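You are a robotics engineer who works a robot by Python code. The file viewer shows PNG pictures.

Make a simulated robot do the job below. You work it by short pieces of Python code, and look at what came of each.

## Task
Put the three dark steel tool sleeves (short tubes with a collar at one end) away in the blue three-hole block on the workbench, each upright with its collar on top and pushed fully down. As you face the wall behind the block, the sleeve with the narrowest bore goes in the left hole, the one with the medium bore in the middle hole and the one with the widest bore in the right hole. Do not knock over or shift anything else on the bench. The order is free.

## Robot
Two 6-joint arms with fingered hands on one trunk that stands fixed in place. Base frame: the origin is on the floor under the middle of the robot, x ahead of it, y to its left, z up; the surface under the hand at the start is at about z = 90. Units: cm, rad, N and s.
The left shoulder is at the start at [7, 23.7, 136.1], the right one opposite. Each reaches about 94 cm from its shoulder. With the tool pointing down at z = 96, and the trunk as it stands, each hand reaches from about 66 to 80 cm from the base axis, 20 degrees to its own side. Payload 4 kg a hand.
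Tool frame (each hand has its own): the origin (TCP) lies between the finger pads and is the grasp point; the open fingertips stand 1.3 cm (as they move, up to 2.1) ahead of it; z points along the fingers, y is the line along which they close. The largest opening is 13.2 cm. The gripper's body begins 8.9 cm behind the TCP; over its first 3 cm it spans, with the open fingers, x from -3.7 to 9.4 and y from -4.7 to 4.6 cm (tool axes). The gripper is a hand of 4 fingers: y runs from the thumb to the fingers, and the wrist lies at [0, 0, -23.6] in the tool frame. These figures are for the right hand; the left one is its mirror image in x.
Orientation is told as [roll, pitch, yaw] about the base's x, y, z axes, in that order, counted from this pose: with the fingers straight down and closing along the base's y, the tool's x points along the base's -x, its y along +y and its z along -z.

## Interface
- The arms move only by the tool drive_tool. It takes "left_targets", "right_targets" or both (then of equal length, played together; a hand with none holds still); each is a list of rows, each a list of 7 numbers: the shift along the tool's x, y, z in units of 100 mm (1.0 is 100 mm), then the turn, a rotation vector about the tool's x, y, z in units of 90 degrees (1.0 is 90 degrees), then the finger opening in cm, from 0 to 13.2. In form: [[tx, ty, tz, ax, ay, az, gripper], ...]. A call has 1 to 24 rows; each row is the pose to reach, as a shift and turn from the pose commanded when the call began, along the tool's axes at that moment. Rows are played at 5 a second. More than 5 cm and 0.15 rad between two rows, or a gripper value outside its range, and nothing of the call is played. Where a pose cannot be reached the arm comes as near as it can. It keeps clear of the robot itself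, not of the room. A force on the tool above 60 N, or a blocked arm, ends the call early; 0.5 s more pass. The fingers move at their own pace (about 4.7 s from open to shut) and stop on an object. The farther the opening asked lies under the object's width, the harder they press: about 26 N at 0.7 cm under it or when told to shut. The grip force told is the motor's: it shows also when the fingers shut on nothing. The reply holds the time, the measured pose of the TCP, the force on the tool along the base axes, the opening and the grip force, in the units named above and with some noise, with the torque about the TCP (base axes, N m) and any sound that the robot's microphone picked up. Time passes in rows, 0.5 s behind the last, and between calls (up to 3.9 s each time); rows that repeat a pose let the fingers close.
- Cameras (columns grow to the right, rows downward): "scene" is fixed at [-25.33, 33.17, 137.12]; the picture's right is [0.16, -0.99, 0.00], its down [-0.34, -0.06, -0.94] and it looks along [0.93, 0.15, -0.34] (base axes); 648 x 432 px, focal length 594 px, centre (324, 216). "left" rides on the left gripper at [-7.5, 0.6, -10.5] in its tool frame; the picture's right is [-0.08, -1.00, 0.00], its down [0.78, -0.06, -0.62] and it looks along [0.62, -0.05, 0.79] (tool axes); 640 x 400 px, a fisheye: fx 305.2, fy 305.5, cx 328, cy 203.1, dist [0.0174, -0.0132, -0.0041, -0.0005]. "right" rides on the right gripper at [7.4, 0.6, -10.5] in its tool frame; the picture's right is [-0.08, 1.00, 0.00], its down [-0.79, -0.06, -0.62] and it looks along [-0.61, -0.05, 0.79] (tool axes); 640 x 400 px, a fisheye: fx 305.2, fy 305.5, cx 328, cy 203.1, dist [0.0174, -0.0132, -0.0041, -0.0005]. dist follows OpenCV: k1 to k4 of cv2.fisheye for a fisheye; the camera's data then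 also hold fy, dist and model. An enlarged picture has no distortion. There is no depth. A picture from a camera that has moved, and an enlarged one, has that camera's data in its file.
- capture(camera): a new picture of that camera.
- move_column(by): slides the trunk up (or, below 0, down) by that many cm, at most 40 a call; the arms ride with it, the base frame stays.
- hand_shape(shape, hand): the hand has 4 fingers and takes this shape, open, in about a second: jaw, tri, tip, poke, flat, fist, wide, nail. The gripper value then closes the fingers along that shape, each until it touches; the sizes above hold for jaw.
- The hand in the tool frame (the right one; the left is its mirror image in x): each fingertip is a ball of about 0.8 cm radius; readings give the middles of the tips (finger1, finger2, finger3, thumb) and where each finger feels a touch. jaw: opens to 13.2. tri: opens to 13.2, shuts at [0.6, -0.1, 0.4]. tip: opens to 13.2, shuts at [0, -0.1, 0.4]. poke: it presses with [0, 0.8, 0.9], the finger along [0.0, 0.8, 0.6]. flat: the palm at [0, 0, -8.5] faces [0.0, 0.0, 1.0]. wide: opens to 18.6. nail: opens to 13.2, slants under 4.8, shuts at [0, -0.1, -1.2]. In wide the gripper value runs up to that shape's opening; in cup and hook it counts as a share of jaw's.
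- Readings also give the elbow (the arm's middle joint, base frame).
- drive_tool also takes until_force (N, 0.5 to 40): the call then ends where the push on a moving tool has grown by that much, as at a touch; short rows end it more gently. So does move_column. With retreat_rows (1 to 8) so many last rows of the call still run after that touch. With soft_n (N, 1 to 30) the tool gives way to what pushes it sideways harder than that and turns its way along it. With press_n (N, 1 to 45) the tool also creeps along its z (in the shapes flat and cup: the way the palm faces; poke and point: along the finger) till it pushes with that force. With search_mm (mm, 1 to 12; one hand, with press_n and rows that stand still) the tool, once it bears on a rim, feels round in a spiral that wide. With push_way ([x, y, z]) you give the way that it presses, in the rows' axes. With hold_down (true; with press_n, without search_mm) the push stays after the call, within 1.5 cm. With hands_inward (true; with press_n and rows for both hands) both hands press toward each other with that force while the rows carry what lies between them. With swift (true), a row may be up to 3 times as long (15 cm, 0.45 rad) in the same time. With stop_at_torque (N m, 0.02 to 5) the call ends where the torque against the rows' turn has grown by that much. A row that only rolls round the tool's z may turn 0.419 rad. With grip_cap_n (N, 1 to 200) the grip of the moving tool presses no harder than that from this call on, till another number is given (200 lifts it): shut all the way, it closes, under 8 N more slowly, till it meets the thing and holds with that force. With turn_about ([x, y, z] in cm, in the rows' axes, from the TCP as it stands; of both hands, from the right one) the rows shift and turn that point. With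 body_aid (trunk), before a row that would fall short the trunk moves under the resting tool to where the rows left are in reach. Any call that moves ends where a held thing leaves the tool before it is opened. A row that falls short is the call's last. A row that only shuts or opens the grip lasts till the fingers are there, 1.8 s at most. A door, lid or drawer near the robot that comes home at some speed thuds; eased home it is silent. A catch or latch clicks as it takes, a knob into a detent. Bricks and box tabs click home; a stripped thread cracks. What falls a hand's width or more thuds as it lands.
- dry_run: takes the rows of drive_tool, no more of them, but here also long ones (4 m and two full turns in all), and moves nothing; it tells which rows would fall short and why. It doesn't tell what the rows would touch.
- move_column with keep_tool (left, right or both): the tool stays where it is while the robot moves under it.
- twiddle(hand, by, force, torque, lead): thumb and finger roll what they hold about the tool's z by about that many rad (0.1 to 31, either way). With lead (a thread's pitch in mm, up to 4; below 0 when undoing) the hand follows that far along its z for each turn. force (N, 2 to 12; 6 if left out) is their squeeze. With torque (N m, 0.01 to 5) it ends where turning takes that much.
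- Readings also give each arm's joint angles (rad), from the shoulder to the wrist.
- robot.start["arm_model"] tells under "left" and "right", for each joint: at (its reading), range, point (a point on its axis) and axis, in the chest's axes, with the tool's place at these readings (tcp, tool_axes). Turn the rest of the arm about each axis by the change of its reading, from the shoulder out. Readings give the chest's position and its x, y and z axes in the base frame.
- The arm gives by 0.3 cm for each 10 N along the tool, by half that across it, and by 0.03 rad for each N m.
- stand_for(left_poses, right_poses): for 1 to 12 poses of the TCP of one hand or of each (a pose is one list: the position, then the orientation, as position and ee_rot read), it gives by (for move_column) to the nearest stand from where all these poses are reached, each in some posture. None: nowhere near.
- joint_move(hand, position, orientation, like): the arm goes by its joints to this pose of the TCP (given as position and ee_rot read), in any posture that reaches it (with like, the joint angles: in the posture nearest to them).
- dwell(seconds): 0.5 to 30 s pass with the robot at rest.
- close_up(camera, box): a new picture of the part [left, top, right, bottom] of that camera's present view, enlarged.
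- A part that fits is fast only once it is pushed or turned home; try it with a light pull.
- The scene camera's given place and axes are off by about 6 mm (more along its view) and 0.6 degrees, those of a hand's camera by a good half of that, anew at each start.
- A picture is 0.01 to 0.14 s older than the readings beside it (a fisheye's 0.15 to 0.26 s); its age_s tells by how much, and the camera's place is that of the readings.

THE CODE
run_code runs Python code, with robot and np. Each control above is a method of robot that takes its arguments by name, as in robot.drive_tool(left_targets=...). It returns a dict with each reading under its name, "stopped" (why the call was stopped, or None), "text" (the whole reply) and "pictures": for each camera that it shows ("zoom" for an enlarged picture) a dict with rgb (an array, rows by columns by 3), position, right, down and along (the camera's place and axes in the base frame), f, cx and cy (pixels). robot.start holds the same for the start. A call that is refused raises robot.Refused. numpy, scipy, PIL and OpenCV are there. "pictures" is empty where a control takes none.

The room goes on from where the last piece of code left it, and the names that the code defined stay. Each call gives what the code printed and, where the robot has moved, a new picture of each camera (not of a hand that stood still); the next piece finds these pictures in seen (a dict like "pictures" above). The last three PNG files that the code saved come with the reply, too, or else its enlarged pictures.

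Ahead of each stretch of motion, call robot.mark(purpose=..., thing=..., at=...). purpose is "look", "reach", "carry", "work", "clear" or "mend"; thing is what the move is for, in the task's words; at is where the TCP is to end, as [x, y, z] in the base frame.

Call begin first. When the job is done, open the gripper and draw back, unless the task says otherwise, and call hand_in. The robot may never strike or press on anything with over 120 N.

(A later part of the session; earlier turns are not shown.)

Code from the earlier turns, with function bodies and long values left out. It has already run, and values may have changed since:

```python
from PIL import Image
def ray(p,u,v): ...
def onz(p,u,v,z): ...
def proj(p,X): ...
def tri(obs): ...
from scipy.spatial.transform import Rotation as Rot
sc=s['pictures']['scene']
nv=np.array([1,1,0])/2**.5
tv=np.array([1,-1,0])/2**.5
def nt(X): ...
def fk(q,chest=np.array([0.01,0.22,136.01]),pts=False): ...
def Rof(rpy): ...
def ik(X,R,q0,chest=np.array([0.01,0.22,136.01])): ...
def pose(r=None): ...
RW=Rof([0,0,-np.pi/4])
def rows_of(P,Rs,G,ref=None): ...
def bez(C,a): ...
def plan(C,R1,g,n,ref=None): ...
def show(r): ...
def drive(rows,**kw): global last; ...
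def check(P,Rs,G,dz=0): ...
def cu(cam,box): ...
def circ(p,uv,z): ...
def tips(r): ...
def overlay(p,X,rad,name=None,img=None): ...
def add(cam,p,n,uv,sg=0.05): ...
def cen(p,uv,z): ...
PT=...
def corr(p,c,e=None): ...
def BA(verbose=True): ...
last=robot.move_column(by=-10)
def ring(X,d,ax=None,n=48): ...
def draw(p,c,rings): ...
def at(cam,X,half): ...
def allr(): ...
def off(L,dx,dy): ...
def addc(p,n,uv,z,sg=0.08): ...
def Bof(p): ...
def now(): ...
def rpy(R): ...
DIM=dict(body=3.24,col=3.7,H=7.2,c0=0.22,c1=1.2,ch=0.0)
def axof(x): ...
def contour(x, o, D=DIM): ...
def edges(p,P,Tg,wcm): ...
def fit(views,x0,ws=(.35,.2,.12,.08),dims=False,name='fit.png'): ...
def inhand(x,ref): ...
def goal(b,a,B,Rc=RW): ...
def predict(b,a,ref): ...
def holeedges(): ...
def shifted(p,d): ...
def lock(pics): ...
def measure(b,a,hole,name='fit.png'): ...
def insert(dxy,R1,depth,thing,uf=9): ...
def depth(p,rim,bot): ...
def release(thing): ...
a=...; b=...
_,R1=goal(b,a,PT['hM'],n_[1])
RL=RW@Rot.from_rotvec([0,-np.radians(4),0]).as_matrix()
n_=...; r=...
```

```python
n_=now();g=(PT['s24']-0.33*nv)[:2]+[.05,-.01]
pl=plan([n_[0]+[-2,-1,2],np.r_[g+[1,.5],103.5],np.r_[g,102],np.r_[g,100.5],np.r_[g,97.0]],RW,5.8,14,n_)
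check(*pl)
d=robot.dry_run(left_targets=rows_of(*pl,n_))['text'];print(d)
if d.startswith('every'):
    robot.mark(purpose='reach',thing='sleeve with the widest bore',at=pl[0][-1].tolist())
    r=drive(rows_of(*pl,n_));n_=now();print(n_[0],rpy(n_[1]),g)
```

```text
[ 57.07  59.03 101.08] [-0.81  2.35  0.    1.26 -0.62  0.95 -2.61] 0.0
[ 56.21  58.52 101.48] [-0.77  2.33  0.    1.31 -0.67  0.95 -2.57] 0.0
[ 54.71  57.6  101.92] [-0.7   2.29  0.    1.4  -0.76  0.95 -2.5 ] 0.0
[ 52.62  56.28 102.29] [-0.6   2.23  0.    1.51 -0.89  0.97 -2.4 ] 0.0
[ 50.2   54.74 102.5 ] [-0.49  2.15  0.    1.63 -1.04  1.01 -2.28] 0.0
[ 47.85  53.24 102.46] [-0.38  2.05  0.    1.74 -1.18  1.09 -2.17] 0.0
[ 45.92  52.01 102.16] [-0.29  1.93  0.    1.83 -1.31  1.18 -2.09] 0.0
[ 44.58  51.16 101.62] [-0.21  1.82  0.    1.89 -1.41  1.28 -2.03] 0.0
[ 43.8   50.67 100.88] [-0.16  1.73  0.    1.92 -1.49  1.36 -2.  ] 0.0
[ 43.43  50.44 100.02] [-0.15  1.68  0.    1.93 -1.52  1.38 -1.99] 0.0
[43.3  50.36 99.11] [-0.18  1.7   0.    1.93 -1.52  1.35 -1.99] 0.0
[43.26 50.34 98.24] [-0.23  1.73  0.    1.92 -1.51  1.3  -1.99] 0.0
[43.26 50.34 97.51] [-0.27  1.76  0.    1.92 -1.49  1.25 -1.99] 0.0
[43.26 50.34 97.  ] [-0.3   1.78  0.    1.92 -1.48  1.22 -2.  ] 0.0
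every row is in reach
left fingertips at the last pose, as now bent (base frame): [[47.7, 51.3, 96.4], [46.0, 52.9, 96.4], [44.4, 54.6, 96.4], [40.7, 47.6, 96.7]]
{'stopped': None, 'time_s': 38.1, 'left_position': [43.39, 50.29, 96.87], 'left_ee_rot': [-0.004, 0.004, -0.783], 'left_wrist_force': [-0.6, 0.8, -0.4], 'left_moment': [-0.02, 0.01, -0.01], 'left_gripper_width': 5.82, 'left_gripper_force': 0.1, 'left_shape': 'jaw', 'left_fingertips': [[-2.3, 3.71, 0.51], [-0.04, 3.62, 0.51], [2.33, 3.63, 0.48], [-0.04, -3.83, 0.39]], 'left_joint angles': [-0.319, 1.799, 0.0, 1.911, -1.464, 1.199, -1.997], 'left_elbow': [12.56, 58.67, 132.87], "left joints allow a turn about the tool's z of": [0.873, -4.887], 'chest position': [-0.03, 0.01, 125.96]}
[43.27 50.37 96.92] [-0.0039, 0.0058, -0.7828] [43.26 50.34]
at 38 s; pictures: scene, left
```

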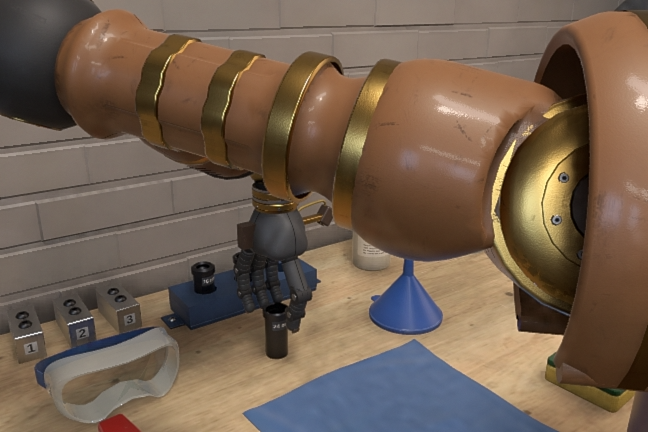

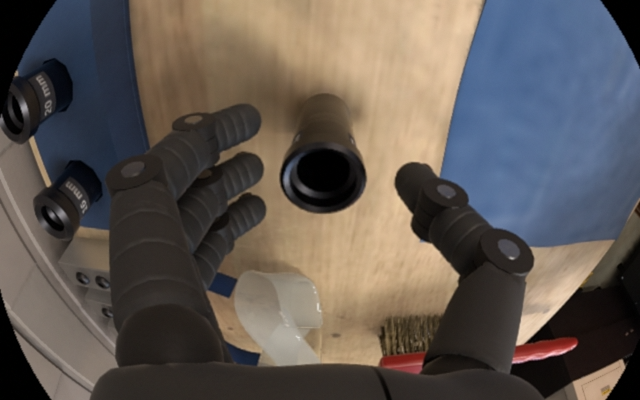

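```python
robot.mark(purpose='reach',thing='sleeve with the widest bore',at=n_[0].tolist())
r=drive([[0,0,0,0,0,0,0]],grip_cap_n=25)
n_=now();print(n_[0],rpy(n_[1]))
A=at('scene',PT['s24']-[0,0,3],60);B=at('left',PT['s24']-[0,0,2],90)
x=fit([(A,'s'),(B,'l')],np.r_[PT['s24']+.15*nv,0,0]);b,a=inhand(x,n_);print(b,a)
```

```text
{'stopped': None, 'time_s': 41.4, 'left_position': [43.35, 50.44, 97.1], 'left_ee_rot': [-0.003, 0.004, -0.783], 'left_wrist_force': [-0.1, 0.7, 1.2], 'left_mean force': [0.09, 0.14, 0.16], 'left_moment': [0.06, -0.07, -0.03], 'left_gripper_width': 1.84, 'left_gripper_force': 17.6, 'left_shape': 'jaw', 'left_fingertips': [[-2.29, -0.25, -0.03], [-0.03, 3.21, 0.63], [2.37, -0.52, -0.02], [-0.01, -1.66, 0.08]], 'left_touch': [None, [-0.1, 2.68, 0.63], [1.9, 0.64, -0.11], [0.11, -0.95, 0.16]], 'left_joint angles': [-0.316, 1.799, 0.0, 1.911, -1.464, 1.201, -1.997], 'left_elbow': [12.34, 58.44, 132.72], "left joints allow a turn about the tool's z of": [0.873, -4.887], 'chest position': [-0.02, -0.0, 126.03]}
[43.31 50.36 96.96] [-0.0033, 0.0053, -0.7824]
top [43.31 50.69 97.39] bottom [43.59 50.75 90.2 ] lean deg [-2.18 -0.46] [] med res 0.031
[0.05 0.5  6.76] [ 0.03 -0.04 -1.  ]
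at 41 s; pictures: scene, left, fit.png
```

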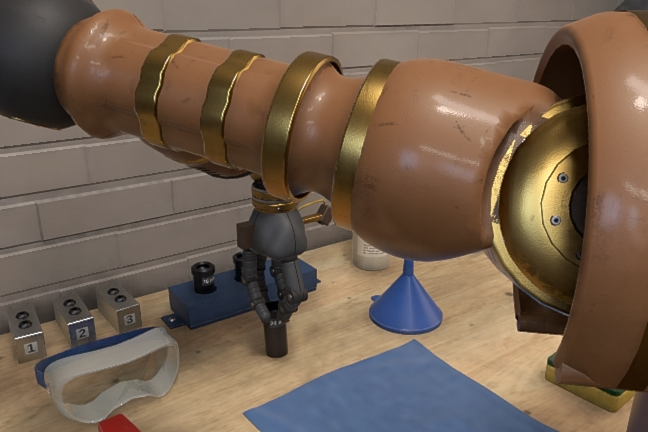

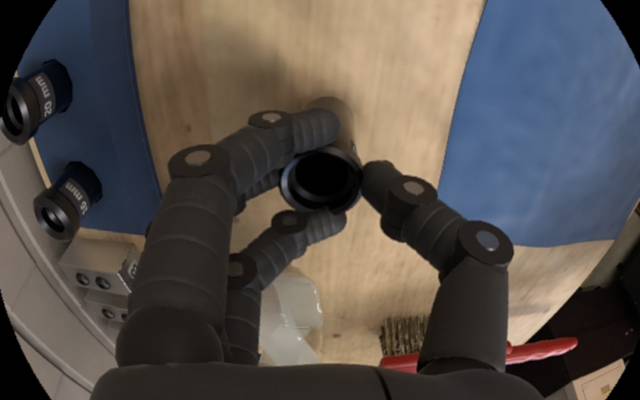

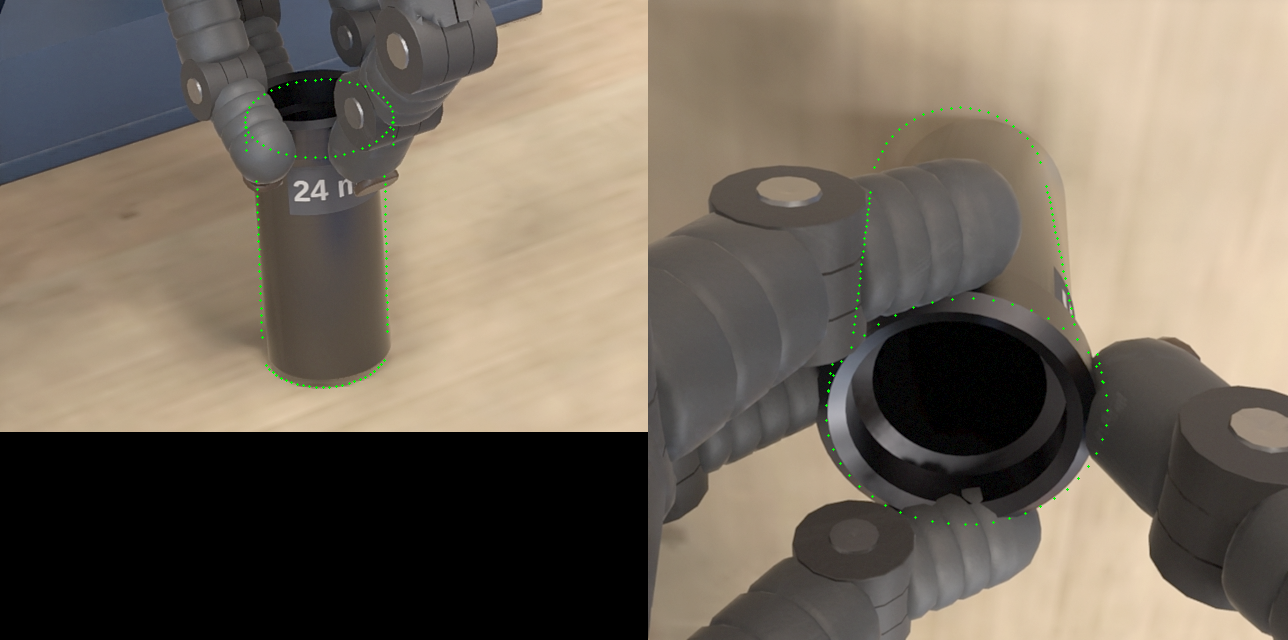

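```python
x=fit([(A,'s'),(B,'l')],np.r_[PT['s24']+.35*nv+[0,0,.15],.03,.04],ws=(.2,.15,.1,.07));b,a=inhand(x,n_);print(b,a)
p1,R1=goal(b,a,PT['hR']+[0,0,0.9])
pl=plan([n_[0]+[0.3,0,4],n_[0]+[4,0,7],p1+[-3,-1.5,2.0],p1+[-0.4,-0.3,1.5],p1],R1,0,16,n_)
print(np.array([nt(p+R@b) for p,R in zip(*pl[:2])]));check(*pl)
print(robot.dry_run(left_targets=rows_of(*pl,n_)+rows_of([p1-[0,0,3],p1-[-.3,.1,5]],[R1]*2,[0,0],n_))['text'])
```

```text
top [43.64 50.75 97.49] bottom [43.2  50.6  90.31] lean deg [3.48 1.2 ] [] med res 0.018
[0.21 0.12 6.65] [-0.02  0.05 -1.  ]
[[66.38 -5.18 90.81]
 [66.53 -5.05 91.55]
 [66.87 -4.75 92.45]
 [67.53 -4.19 93.44]
 [68.61 -3.33 94.42]
 [70.18 -2.13 95.28]
 [72.16 -0.67 95.94]
 [74.4   0.9  96.37]
 [76.64  2.41 96.56]
 [78.65  3.69 96.55]
 [80.25  4.65 96.39]
 [81.38  5.28 96.13]
 [82.1   5.63 95.83]
 [82.49  5.79 95.53]
 [82.69  5.86 95.28]
 [82.78  5.88 95.09]]
[43.37 50.36 97.46] [-0.3   1.8   0.    1.91 -1.46  1.22 -2.  ] 0.0
[43.55 50.36 98.2 ] [-0.29  1.8   0.    1.91 -1.45  1.23 -2.  ] 0.0
[43.99 50.38 99.1 ] [-0.29  1.84  0.    1.9  -1.41  1.21 -2.01] 0.0
[ 44.82  50.45 100.1 ] [-0.32  1.92  0.    1.88 -1.35  1.16 -2.03] 0.0
[ 46.17  50.6  101.07] [-0.37  2.02  0.    1.84 -1.25  1.09 -2.07] 0.0
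[ 48.09  50.84 101.93] [-0.44  2.13  0.    1.78 -1.12  1.02 -2.14] 0.0
[ 50.49  51.21 102.59] [-0.52  2.24  0.    1.69 -0.98  0.96 -2.23] 0.0
[ 53.15  51.66 103.02] [-0.6   2.33  0.    1.59 -0.84  0.93 -2.33] 0.0
[ 55.77  52.17 103.21] [-0.68  2.4   0.    1.49 -0.71  0.92 -2.42] 0.0
[ 58.06  52.67 103.2 ] [-0.76  2.46  0.    1.38 -0.61  0.93 -2.49] 0.0
[ 59.84  53.11 103.03] [-0.82  2.49  0.    1.3  -0.53  0.94 -2.55] 0.0
[ 61.05  53.46 102.77] [-0.86  2.51  0.    1.24 -0.48  0.95 -2.58] 0.0
[ 61.78  53.71 102.47] [-0.89  2.52  0.    1.2  -0.45  0.95 -2.6 ] 0.0
[ 62.16  53.87 102.18] [-0.91  2.53  0.    1.18 -0.44  0.95 -2.61] 0.0
[ 62.33  53.96 101.92] [-0.92  2.53  0.    1.17 -0.43  0.95 -2.62] 0.0
[ 62.39  54.   101.73] [-0.92  2.53  0.    1.17 -0.43  0.94 -2.62] 0.0
every row is in reach
left fingertips at the last pose, as now bent (base frame): [[64.3, 52.0, 96.9], [65.1, 56.0, 96.4], [60.9, 55.1, 96.7], [61.7, 52.7, 96.6]]
at 41 s; pictures: scene, fit.png
```

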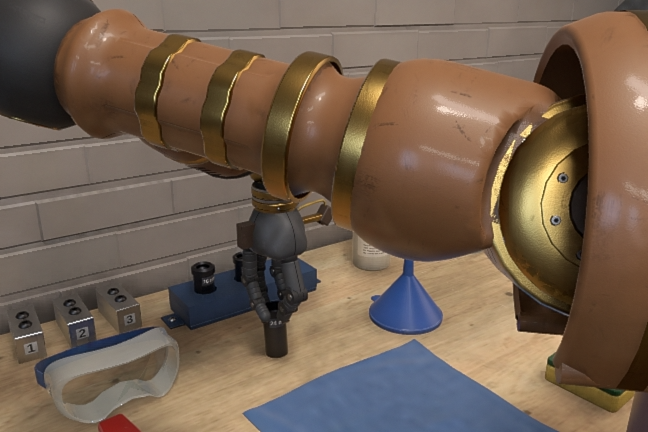

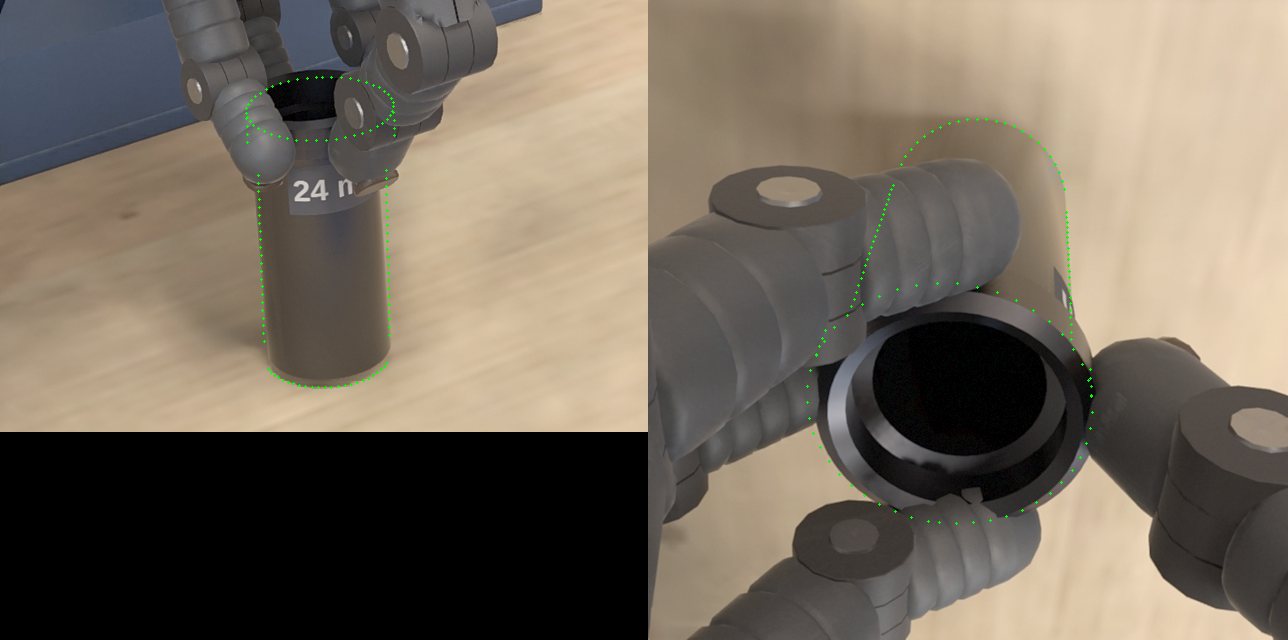

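```python
robot.mark(purpose='carry',thing='sleeve with the widest bore',at=p1.tolist())
r=drive(rows_of(*pl,n_))
DIM['col']=3.66
x,b,a,n_=measure(b,a,'hR')
```

```text
{'stopped': None, 'time_s': 45.0, 'left_position': [62.44, 53.82, 101.82], 'left_ee_rot': [0.052, -0.033, -0.792], 'left_wrist_force': [-0.7, -0.1, -1.8], 'left_moment': [-0.02, 0.0, 0.01], 'left_gripper_width': 1.41, 'left_gripper_force': 24.8, 'left_shape': 'jaw', 'left_fingertips': [[-2.32, -0.73, -0.01], [0.04, 3.01, 0.59], [2.34, -0.95, 0.14], [-0.04, -1.67, 0.19]], 'left_touch': [[-1.6, 0.27, -0.15], [-0.12, 2.69, 0.58], [1.62, -0.14, -0.05], [0.2, -1.13, 0.37]], 'left_joint angles': [-0.916, 2.529, 0.0, 1.175, -0.426, 0.939, -2.63], 'left_elbow': [32.23, 44.51, 141.42], "left joints allow a turn about the tool's z of": [0.349, -5.585], 'chest position': [0.03, 0.05, 126.03]}
cam shift [-0.04  0.03 -0.03] 0.018 52
top [ 62.98  54.43 102.16] bottom [62.96 54.02 94.97] lean deg [0.09 3.28] [] med res 0.029
tcp [ 62.51  53.89 101.7 ] [0.0499, -0.0323, -0.7905] in hand [-0.01  0.07  6.75] [ 0.01  0.09 -1.  ] hole-bottom [-0.27  0.36 -0.77]
at 45 s; pictures: scene, left, fit.png
```

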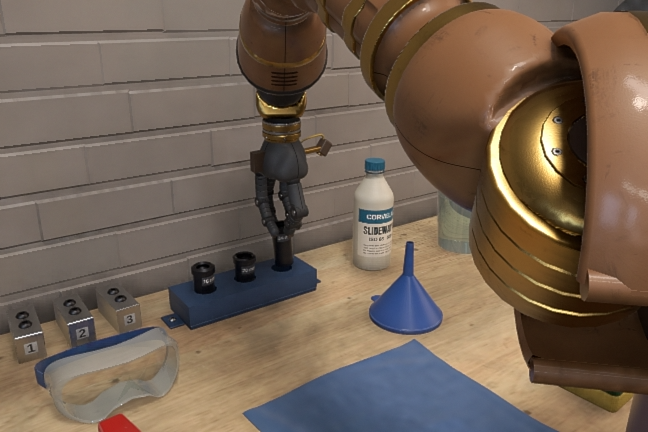

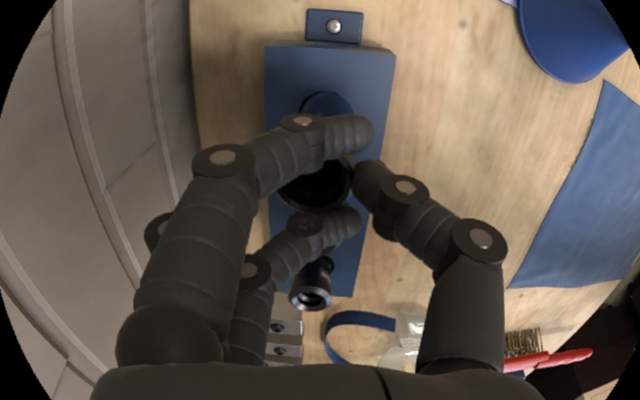

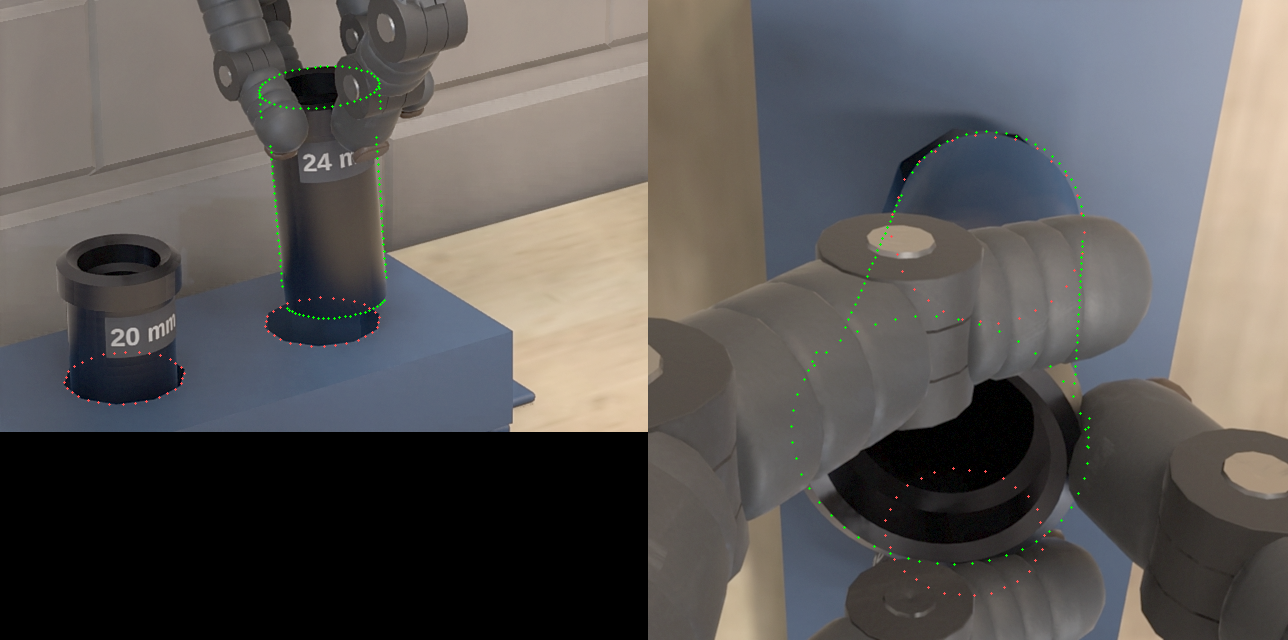

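```python
_,R1=goal(b,a,PT['hR'],n_[1])
B0=n_[0]+n_[1]@b
d=robot.dry_run(left_targets=rows_of([B0+[-.25,.38,-z]-R1@b for z in(.2,2,4,5)],[R1]*4,[0]*4,n_))['text'];print(d)
if d.startswith('every'):
    insert([-0.25,0.38],R1,5.4,'sleeve with the widest bore')
    x,b2,a2,n_=measure(b,a,'hR')
```

```text
every row is in reach
left fingertips at the last pose, as now bent (base frame): [[63.4, 51.8, 96.7], [64.4, 56.1, 96.5], [60.0, 54.9, 96.6], [61.1, 52.8, 96.4]]
{'stopped': "stopped in row 7 (left hand): the force on the tool changed by as much as was asked; the commanded pose now lies on the row's line, as far along as the tool got", 'time_s': 46.9, 'left_position': [62.25, 53.81, 100.51], 'left_ee_rot': [0.099, 0.012, -0.791], 'left_wrist_force': [1.1, -0.9, 1.6], 'left_moment': [-0.05, -0.01, -0.02], 'left_gripper_width': 1.24, 'left_gripper_force': 25.2, 'left_shape': 'jaw', 'left_fingertips': [[-2.21, -0.82, 0.01], [0.04, 3.01, 0.59], [2.27, -0.86, 0.03], [-0.04, -1.7, 0.29]], 'left_touch': [[-1.68, 0.09, -0.04], [-0.01, 2.5, 0.49], [1.75, -0.08, -0.11], [0.09, -1.14, 0.3]], 'left_joint angles': [-0.92, 2.543, 0.0, 1.227, -0.51, 0.876, -2.553], 'left_elbow': [32.52, 44.21, 141.42], "left joints allow a turn about the tool's z of": [0.349, -5.411], 'chest position': [-0.01, -0.02, 126.02], 'stopped in row 7 (left hand)': "the force on the tool changed by as much as was asked; the commanded pose now lies on the row's line, as far along as the tool got"}
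tcp [ 62.11  53.81 100.4 ] [0.0947, 0.0083, -0.7922] bottom [62.59 54.34 93.69]
cam shift [-0.12  0.12 -0.53] 0.012 47
top [ 62.83  54.43 100.86] bottom [62.54 54.39 93.67] lean deg [2.32 0.29] [] med res 0.031
tcp [ 62.11  53.81 100.4 ] [0.0947, 0.0083, -0.7922] in hand [0.06 0.07 6.77] [-0.02  0.13 -0.99] hole-bottom [ 0.15 -0.02  0.53]
at 47 s; pictures: scene, left, fit.png
```

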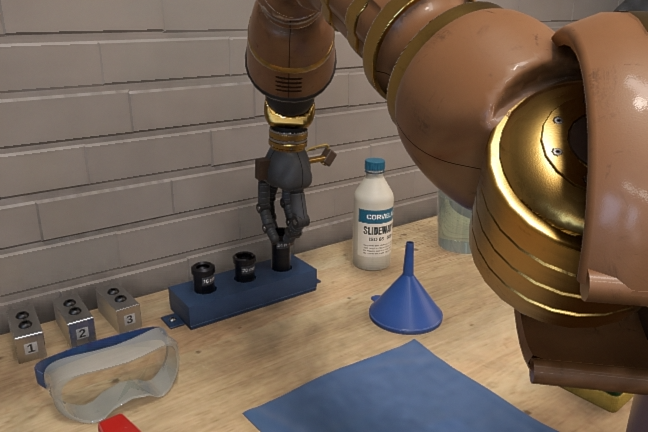

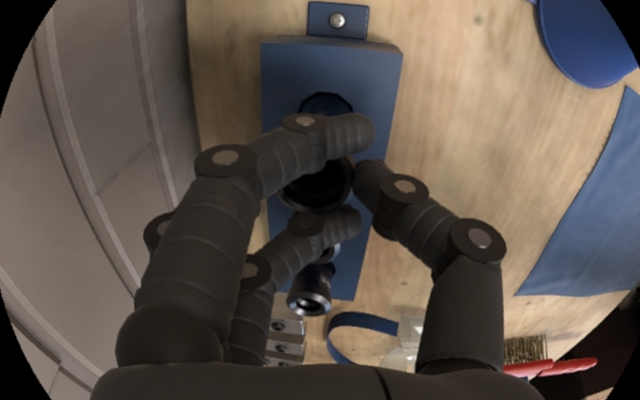

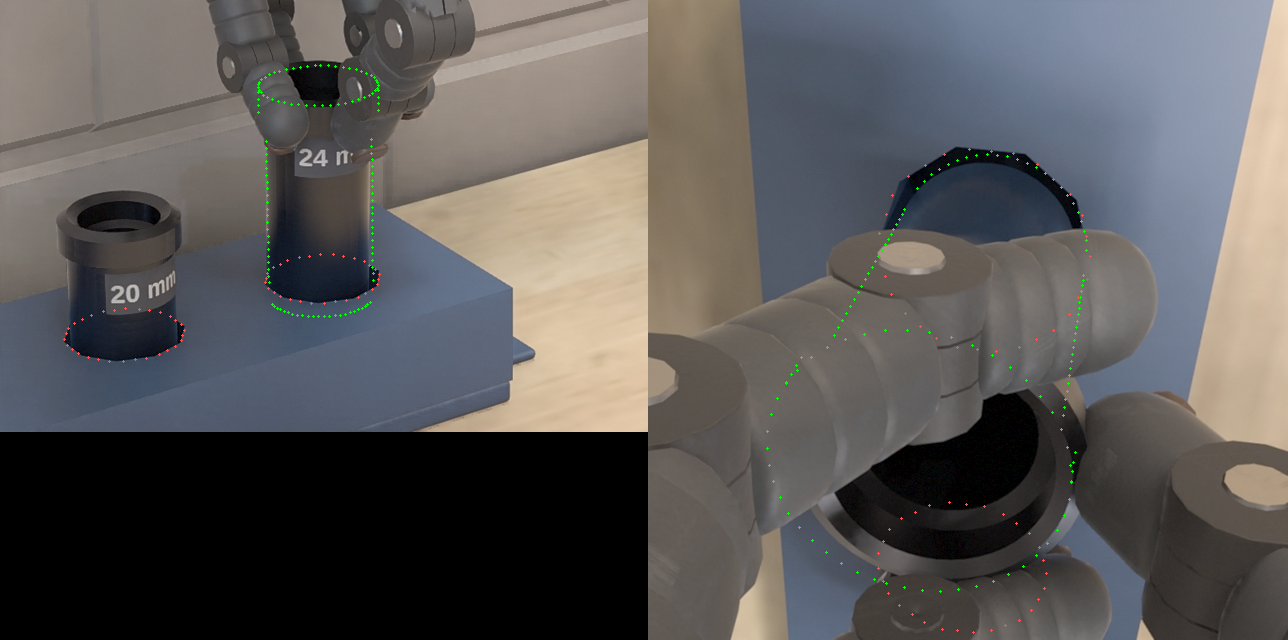

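```python
A=at('scene',PT['hR']+[0,0,3],54);B=cu('left',[285,70,365,150])
im=(255*(A['rgb']/255.)**.5).astype(np.uint8)
Image.fromarray(im[30:350,220:430]).resize((840,1280),Image.BICUBIC).save('a.png')
Image.fromarray((255*(B['rgb']/255.)**.5).astype(np.uint8)).save('b.png')
```

```text
at 47 s; pictures: a.png, b.png
```

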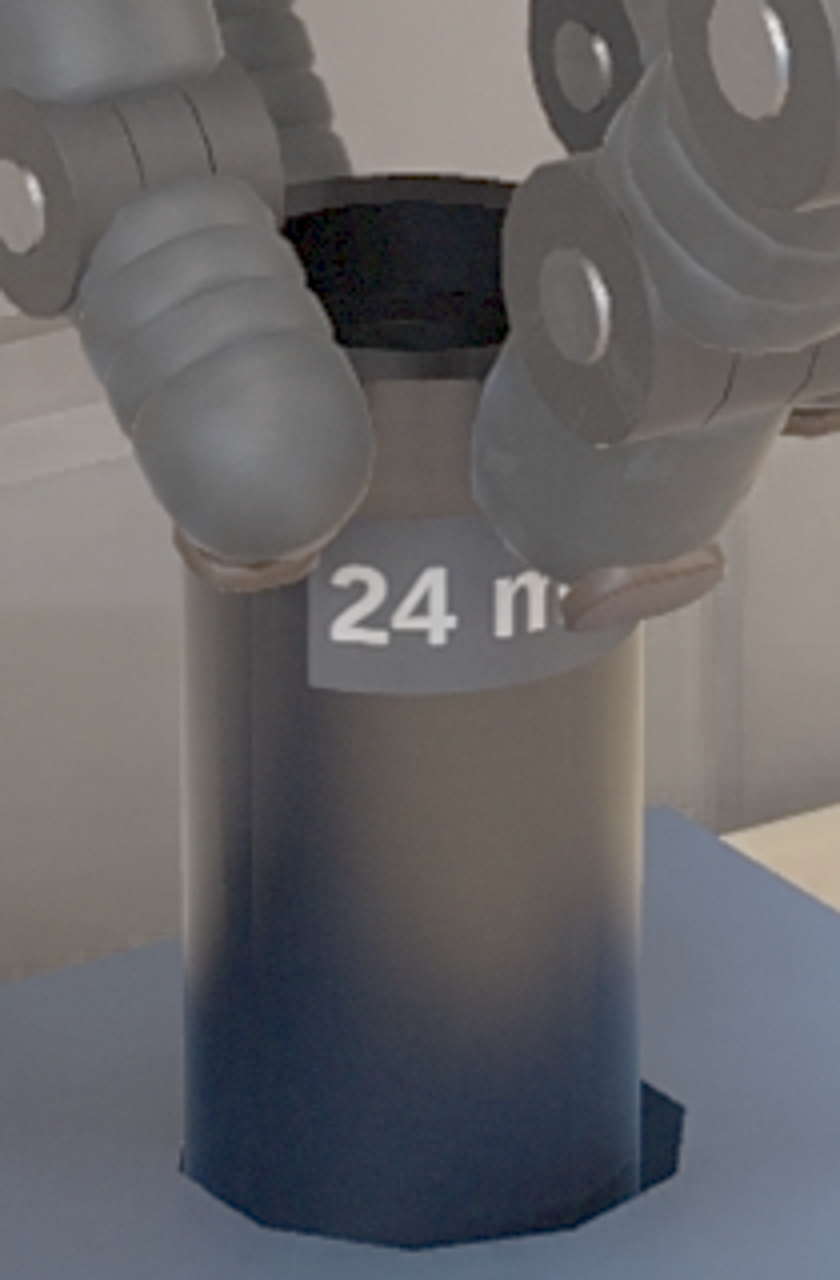

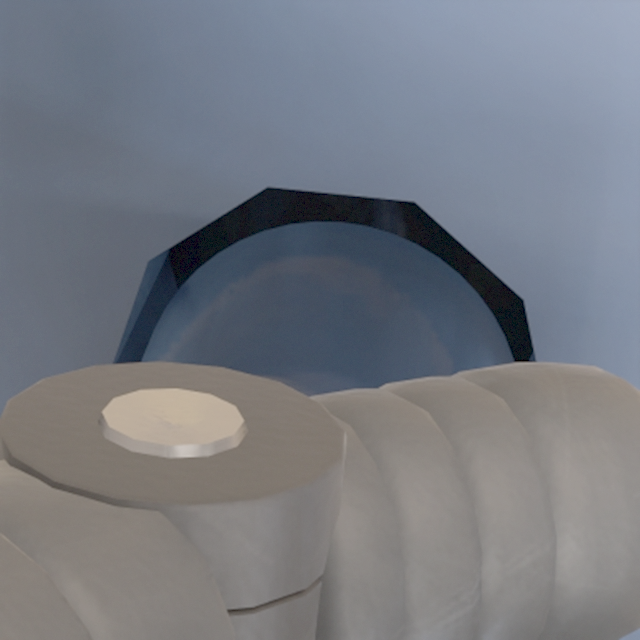

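```python
n_=now();p0,Rc=n_
D=[0.0,0.15,0.4]+list(np.arange(0.8,4.2,0.45))
P=[p0+[0.18,-0.12,-d] for d in D]
rows=rows_of(P,[Rc]*len(P),[0]*len(P),n_)
d=robot.dry_run(left_targets=rows)['text'];print(d)
if d.startswith('every'):
    robot.mark(purpose='carry',thing='sleeve with the widest bore',at=(p0+[.18,-.12,-2.85]).tolist())
    r=drive(rows,until_force=9)
    x,b2,a2,n_=measure(b,a,'hR')
```

```text
every row is in reach
left fingertips at the last pose, as now bent (base frame): [[63.5, 51.6, 96.3], [64.6, 55.9, 96.1], [60.2, 54.8, 96.3], [61.2, 52.6, 95.9]]
{'stopped': "stopped in row 10 (left hand): the force on the tool changed by as much as was asked; the commanded pose now lies on the row's line, as far along as the tool got", 'time_s': 49.5, 'left_position': [62.36, 53.96, 97.89], 'left_ee_rot': [0.097, 0.014, -0.791], 'left_wrist_force': [-0.2, -0.4, -0.4], 'left_moment': [0.01, 0.07, -0.03], 'left_gripper_width': 1.23, 'left_gripper_force': 24.7, 'left_shape': 'jaw', 'left_fingertips': [[-2.32, -0.69, 0.07], [0.04, 3.01, 0.59], [2.37, -0.99, 0.09], [-0.04, -1.7, 0.29]], 'left_touch': [[-1.65, 0.1, 0.07], [-0.09, 2.65, 0.5], [1.74, -0.09, -0.06], [0.11, -1.05, 0.24]], 'left_joint angles': [-0.977, 2.55, 0.0, 1.211, -0.485, 0.834, -2.566], 'left_elbow': [33.69, 43.59, 140.23], "left joints allow a turn about the tool's z of": [0.349, -5.585], 'chest position': [0.03, -0.02, 125.98], 'stopped in row 10 (left hand)': "the force on the tool changed by as much as was asked; the commanded pose now lies on the row's line, as far along as the tool got"}
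cam shift [-0.17  0.06 -0.18] 0.012 28
top [62.93 54.39 98.08] bottom [62.6  54.42 90.89] lean deg [ 2.56 -0.22] [] med res 0.027
tcp [62.34 53.88 97.72] [0.0945, 0.0115, -0.7922] in hand [ 0.12 -0.08  6.86] [-0.02  0.12 -0.99] hole-bottom [ 0.09 -0.04  3.3 ]
at 50 s; pictures: scene, left, fit.png
```

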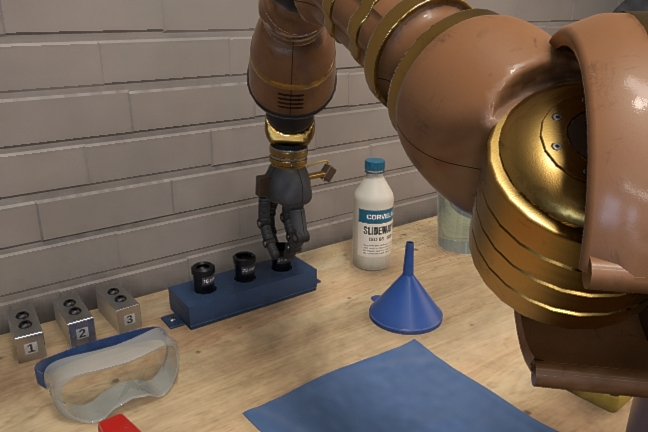

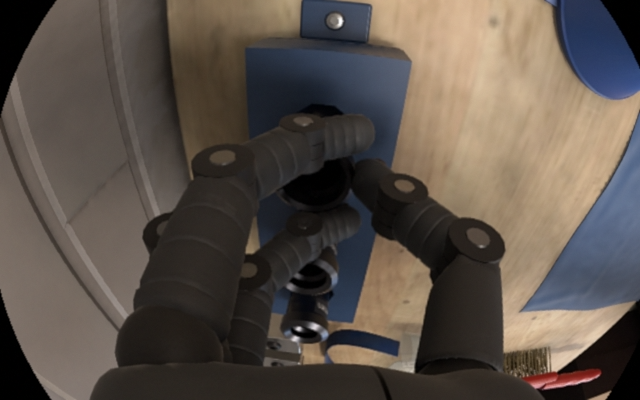

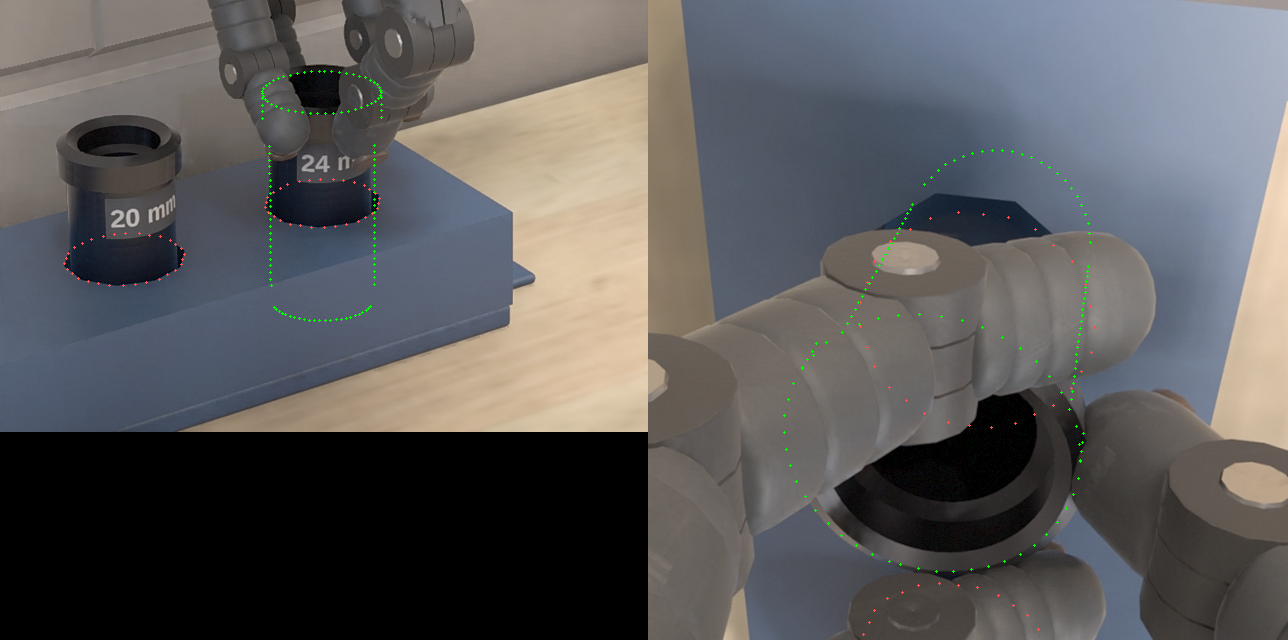

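```python
end=np.array([54,48,114.])
robot.mark(purpose='clear',thing='sleeve with the widest bore',at=end.tolist())
r=drive([[0,0,0,0,0,0,6.0]])
if r['left_gripper_width']>5 and not any(r.get('left_touch') or []):
    n_=now();pl=plan([n_[0]+[0,0,5],n_[0]+[-0.5,-0.3,11],end],RW,8,12,n_)
    r=drive(rows_of(*pl,n_))
    A=at('scene',PT['hM']+[0,0,1],75);B=at('left',PT['hM']+[0,0,3],100)
    RG=[ring(PT[n]+[0,0,-3.19+7.17-.22],3.7) for n in('hL','hM','hR')]
    Image.fromarray(draw(A,'s',RG)).resize((1296,864),Image.BICUBIC).save('a.png');Image.fromarray(draw(B,'l',RG)).save('b.png')
    S=robot.capture(camera='scene')['pictures']['scene']
    Image.fromarray(np.hstack([sc['rgb'],S['rgb']])).save('c.png')
```

```text
{'stopped': None, 'time_s': 52.0, 'left_position': [62.39, 53.93, 97.86], 'left_ee_rot': [0.099, 0.012, -0.791], 'left_wrist_force': [0.1, -0.1, 0.0], 'left_mean force': [-1.18, -0.79, 1.25], 'left_moment': [0.01, 0.01, 0.01], 'left_gripper_width': 6.04, 'left_gripper_force': 0.1, 'left_shape': 'jaw', 'left_fingertips': [[-2.33, 3.79, 0.61], [0.06, 3.92, 0.51], [2.32, 3.82, 0.53], [-0.07, -4.01, 0.33]], 'left_joint angles': [-0.977, 2.55, 0.0, 1.213, -0.487, 0.831, -2.562], 'left_elbow': [33.42, 43.58, 140.06], "left joints allow a turn about the tool's z of": [0.349, -5.585], 'chest position': [-0.02, 0.02, 125.98]}
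{'stopped': None, 'time_s': 54.8, 'left_position': [54.12, 47.75, 113.96], 'left_ee_rot': [0.004, 0.002, -0.786], 'left_wrist_force': [-0.4, 0.3, -0.8], 'left_moment': [0.01, 0.03, -0.01], 'left_gripper_width': 7.81, 'left_gripper_force': 0.1, 'left_shape': 'jaw', 'left_fingertips': [[-2.29, 4.75, 0.51], [0.07, 4.8, 0.54], [2.27, 4.83, 0.53], [0.03, -4.9, 0.27]], 'left_joint angles': [-0.452, 2.482, 0.0, 1.564, -0.661, 1.122, -2.36], 'left_elbow': [22.08, 45.25, 150.05], "left joints allow a turn about the tool's z of": [0.524, -5.236], 'chest position': [0.02, -0.06, 126.02]}
at 55 s; pictures: scene, left, a.png, b.png, c.png
```

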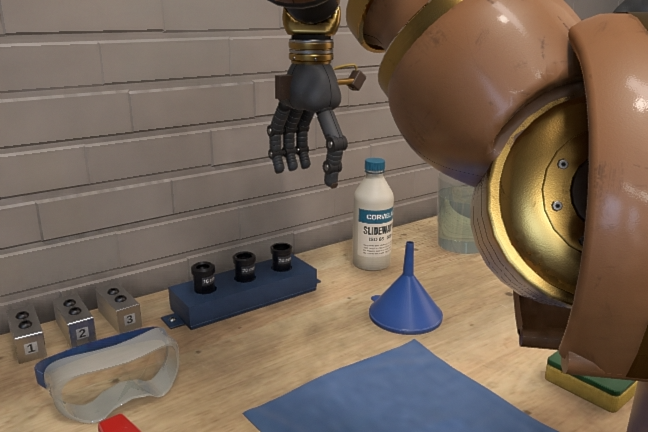

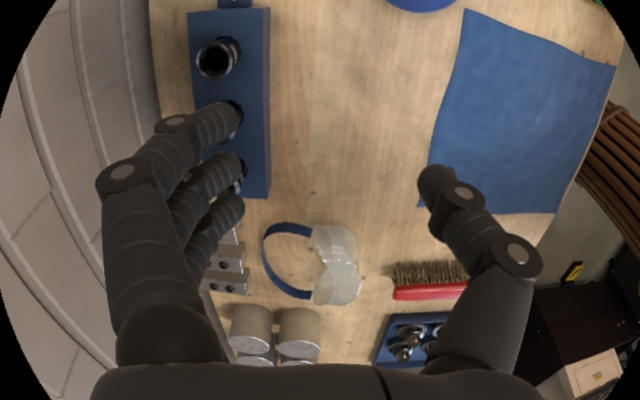

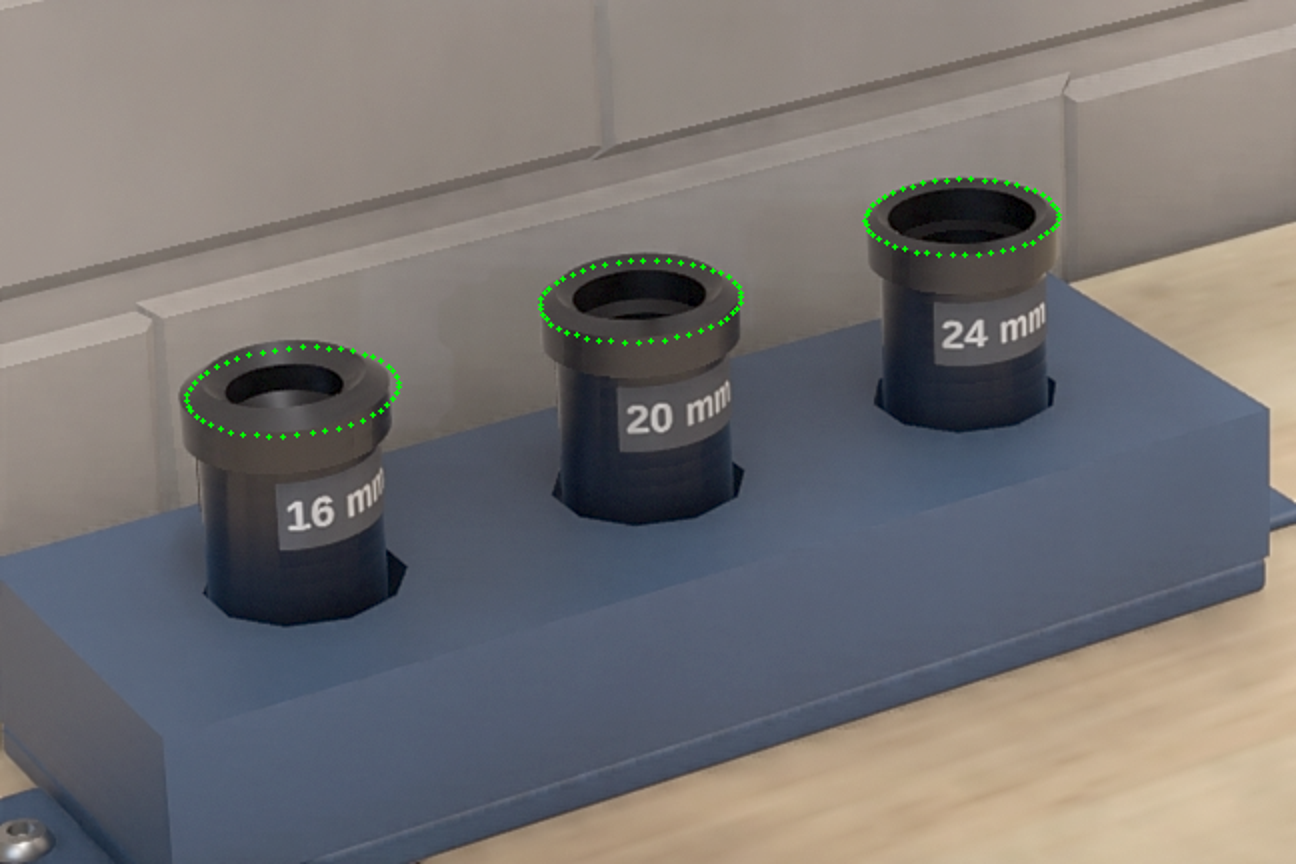

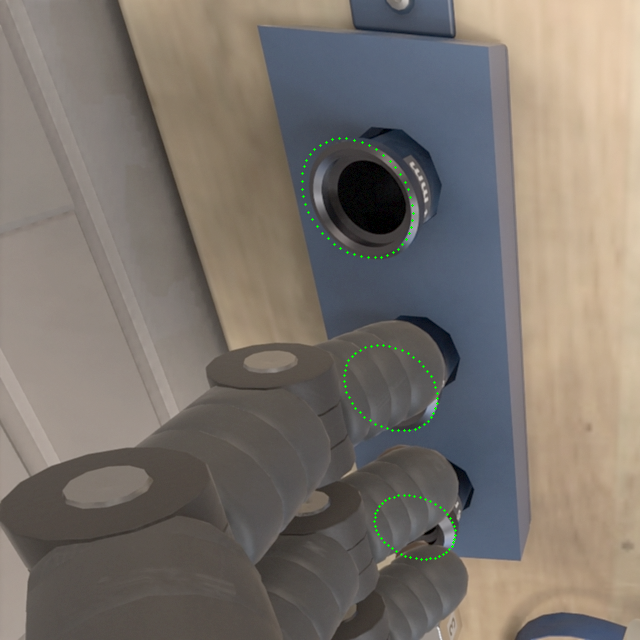

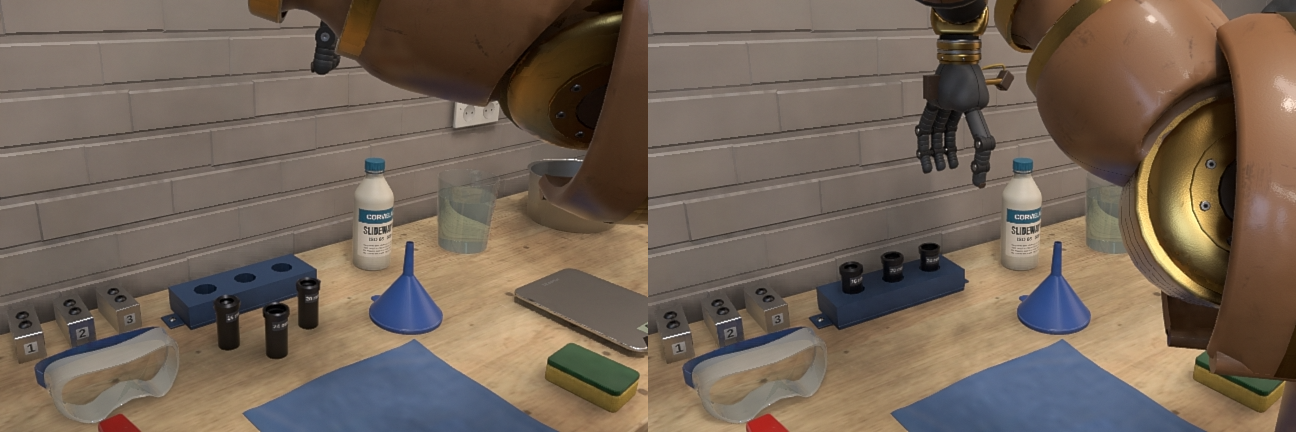

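Request:
hand_in()

```text
Handed in.
```

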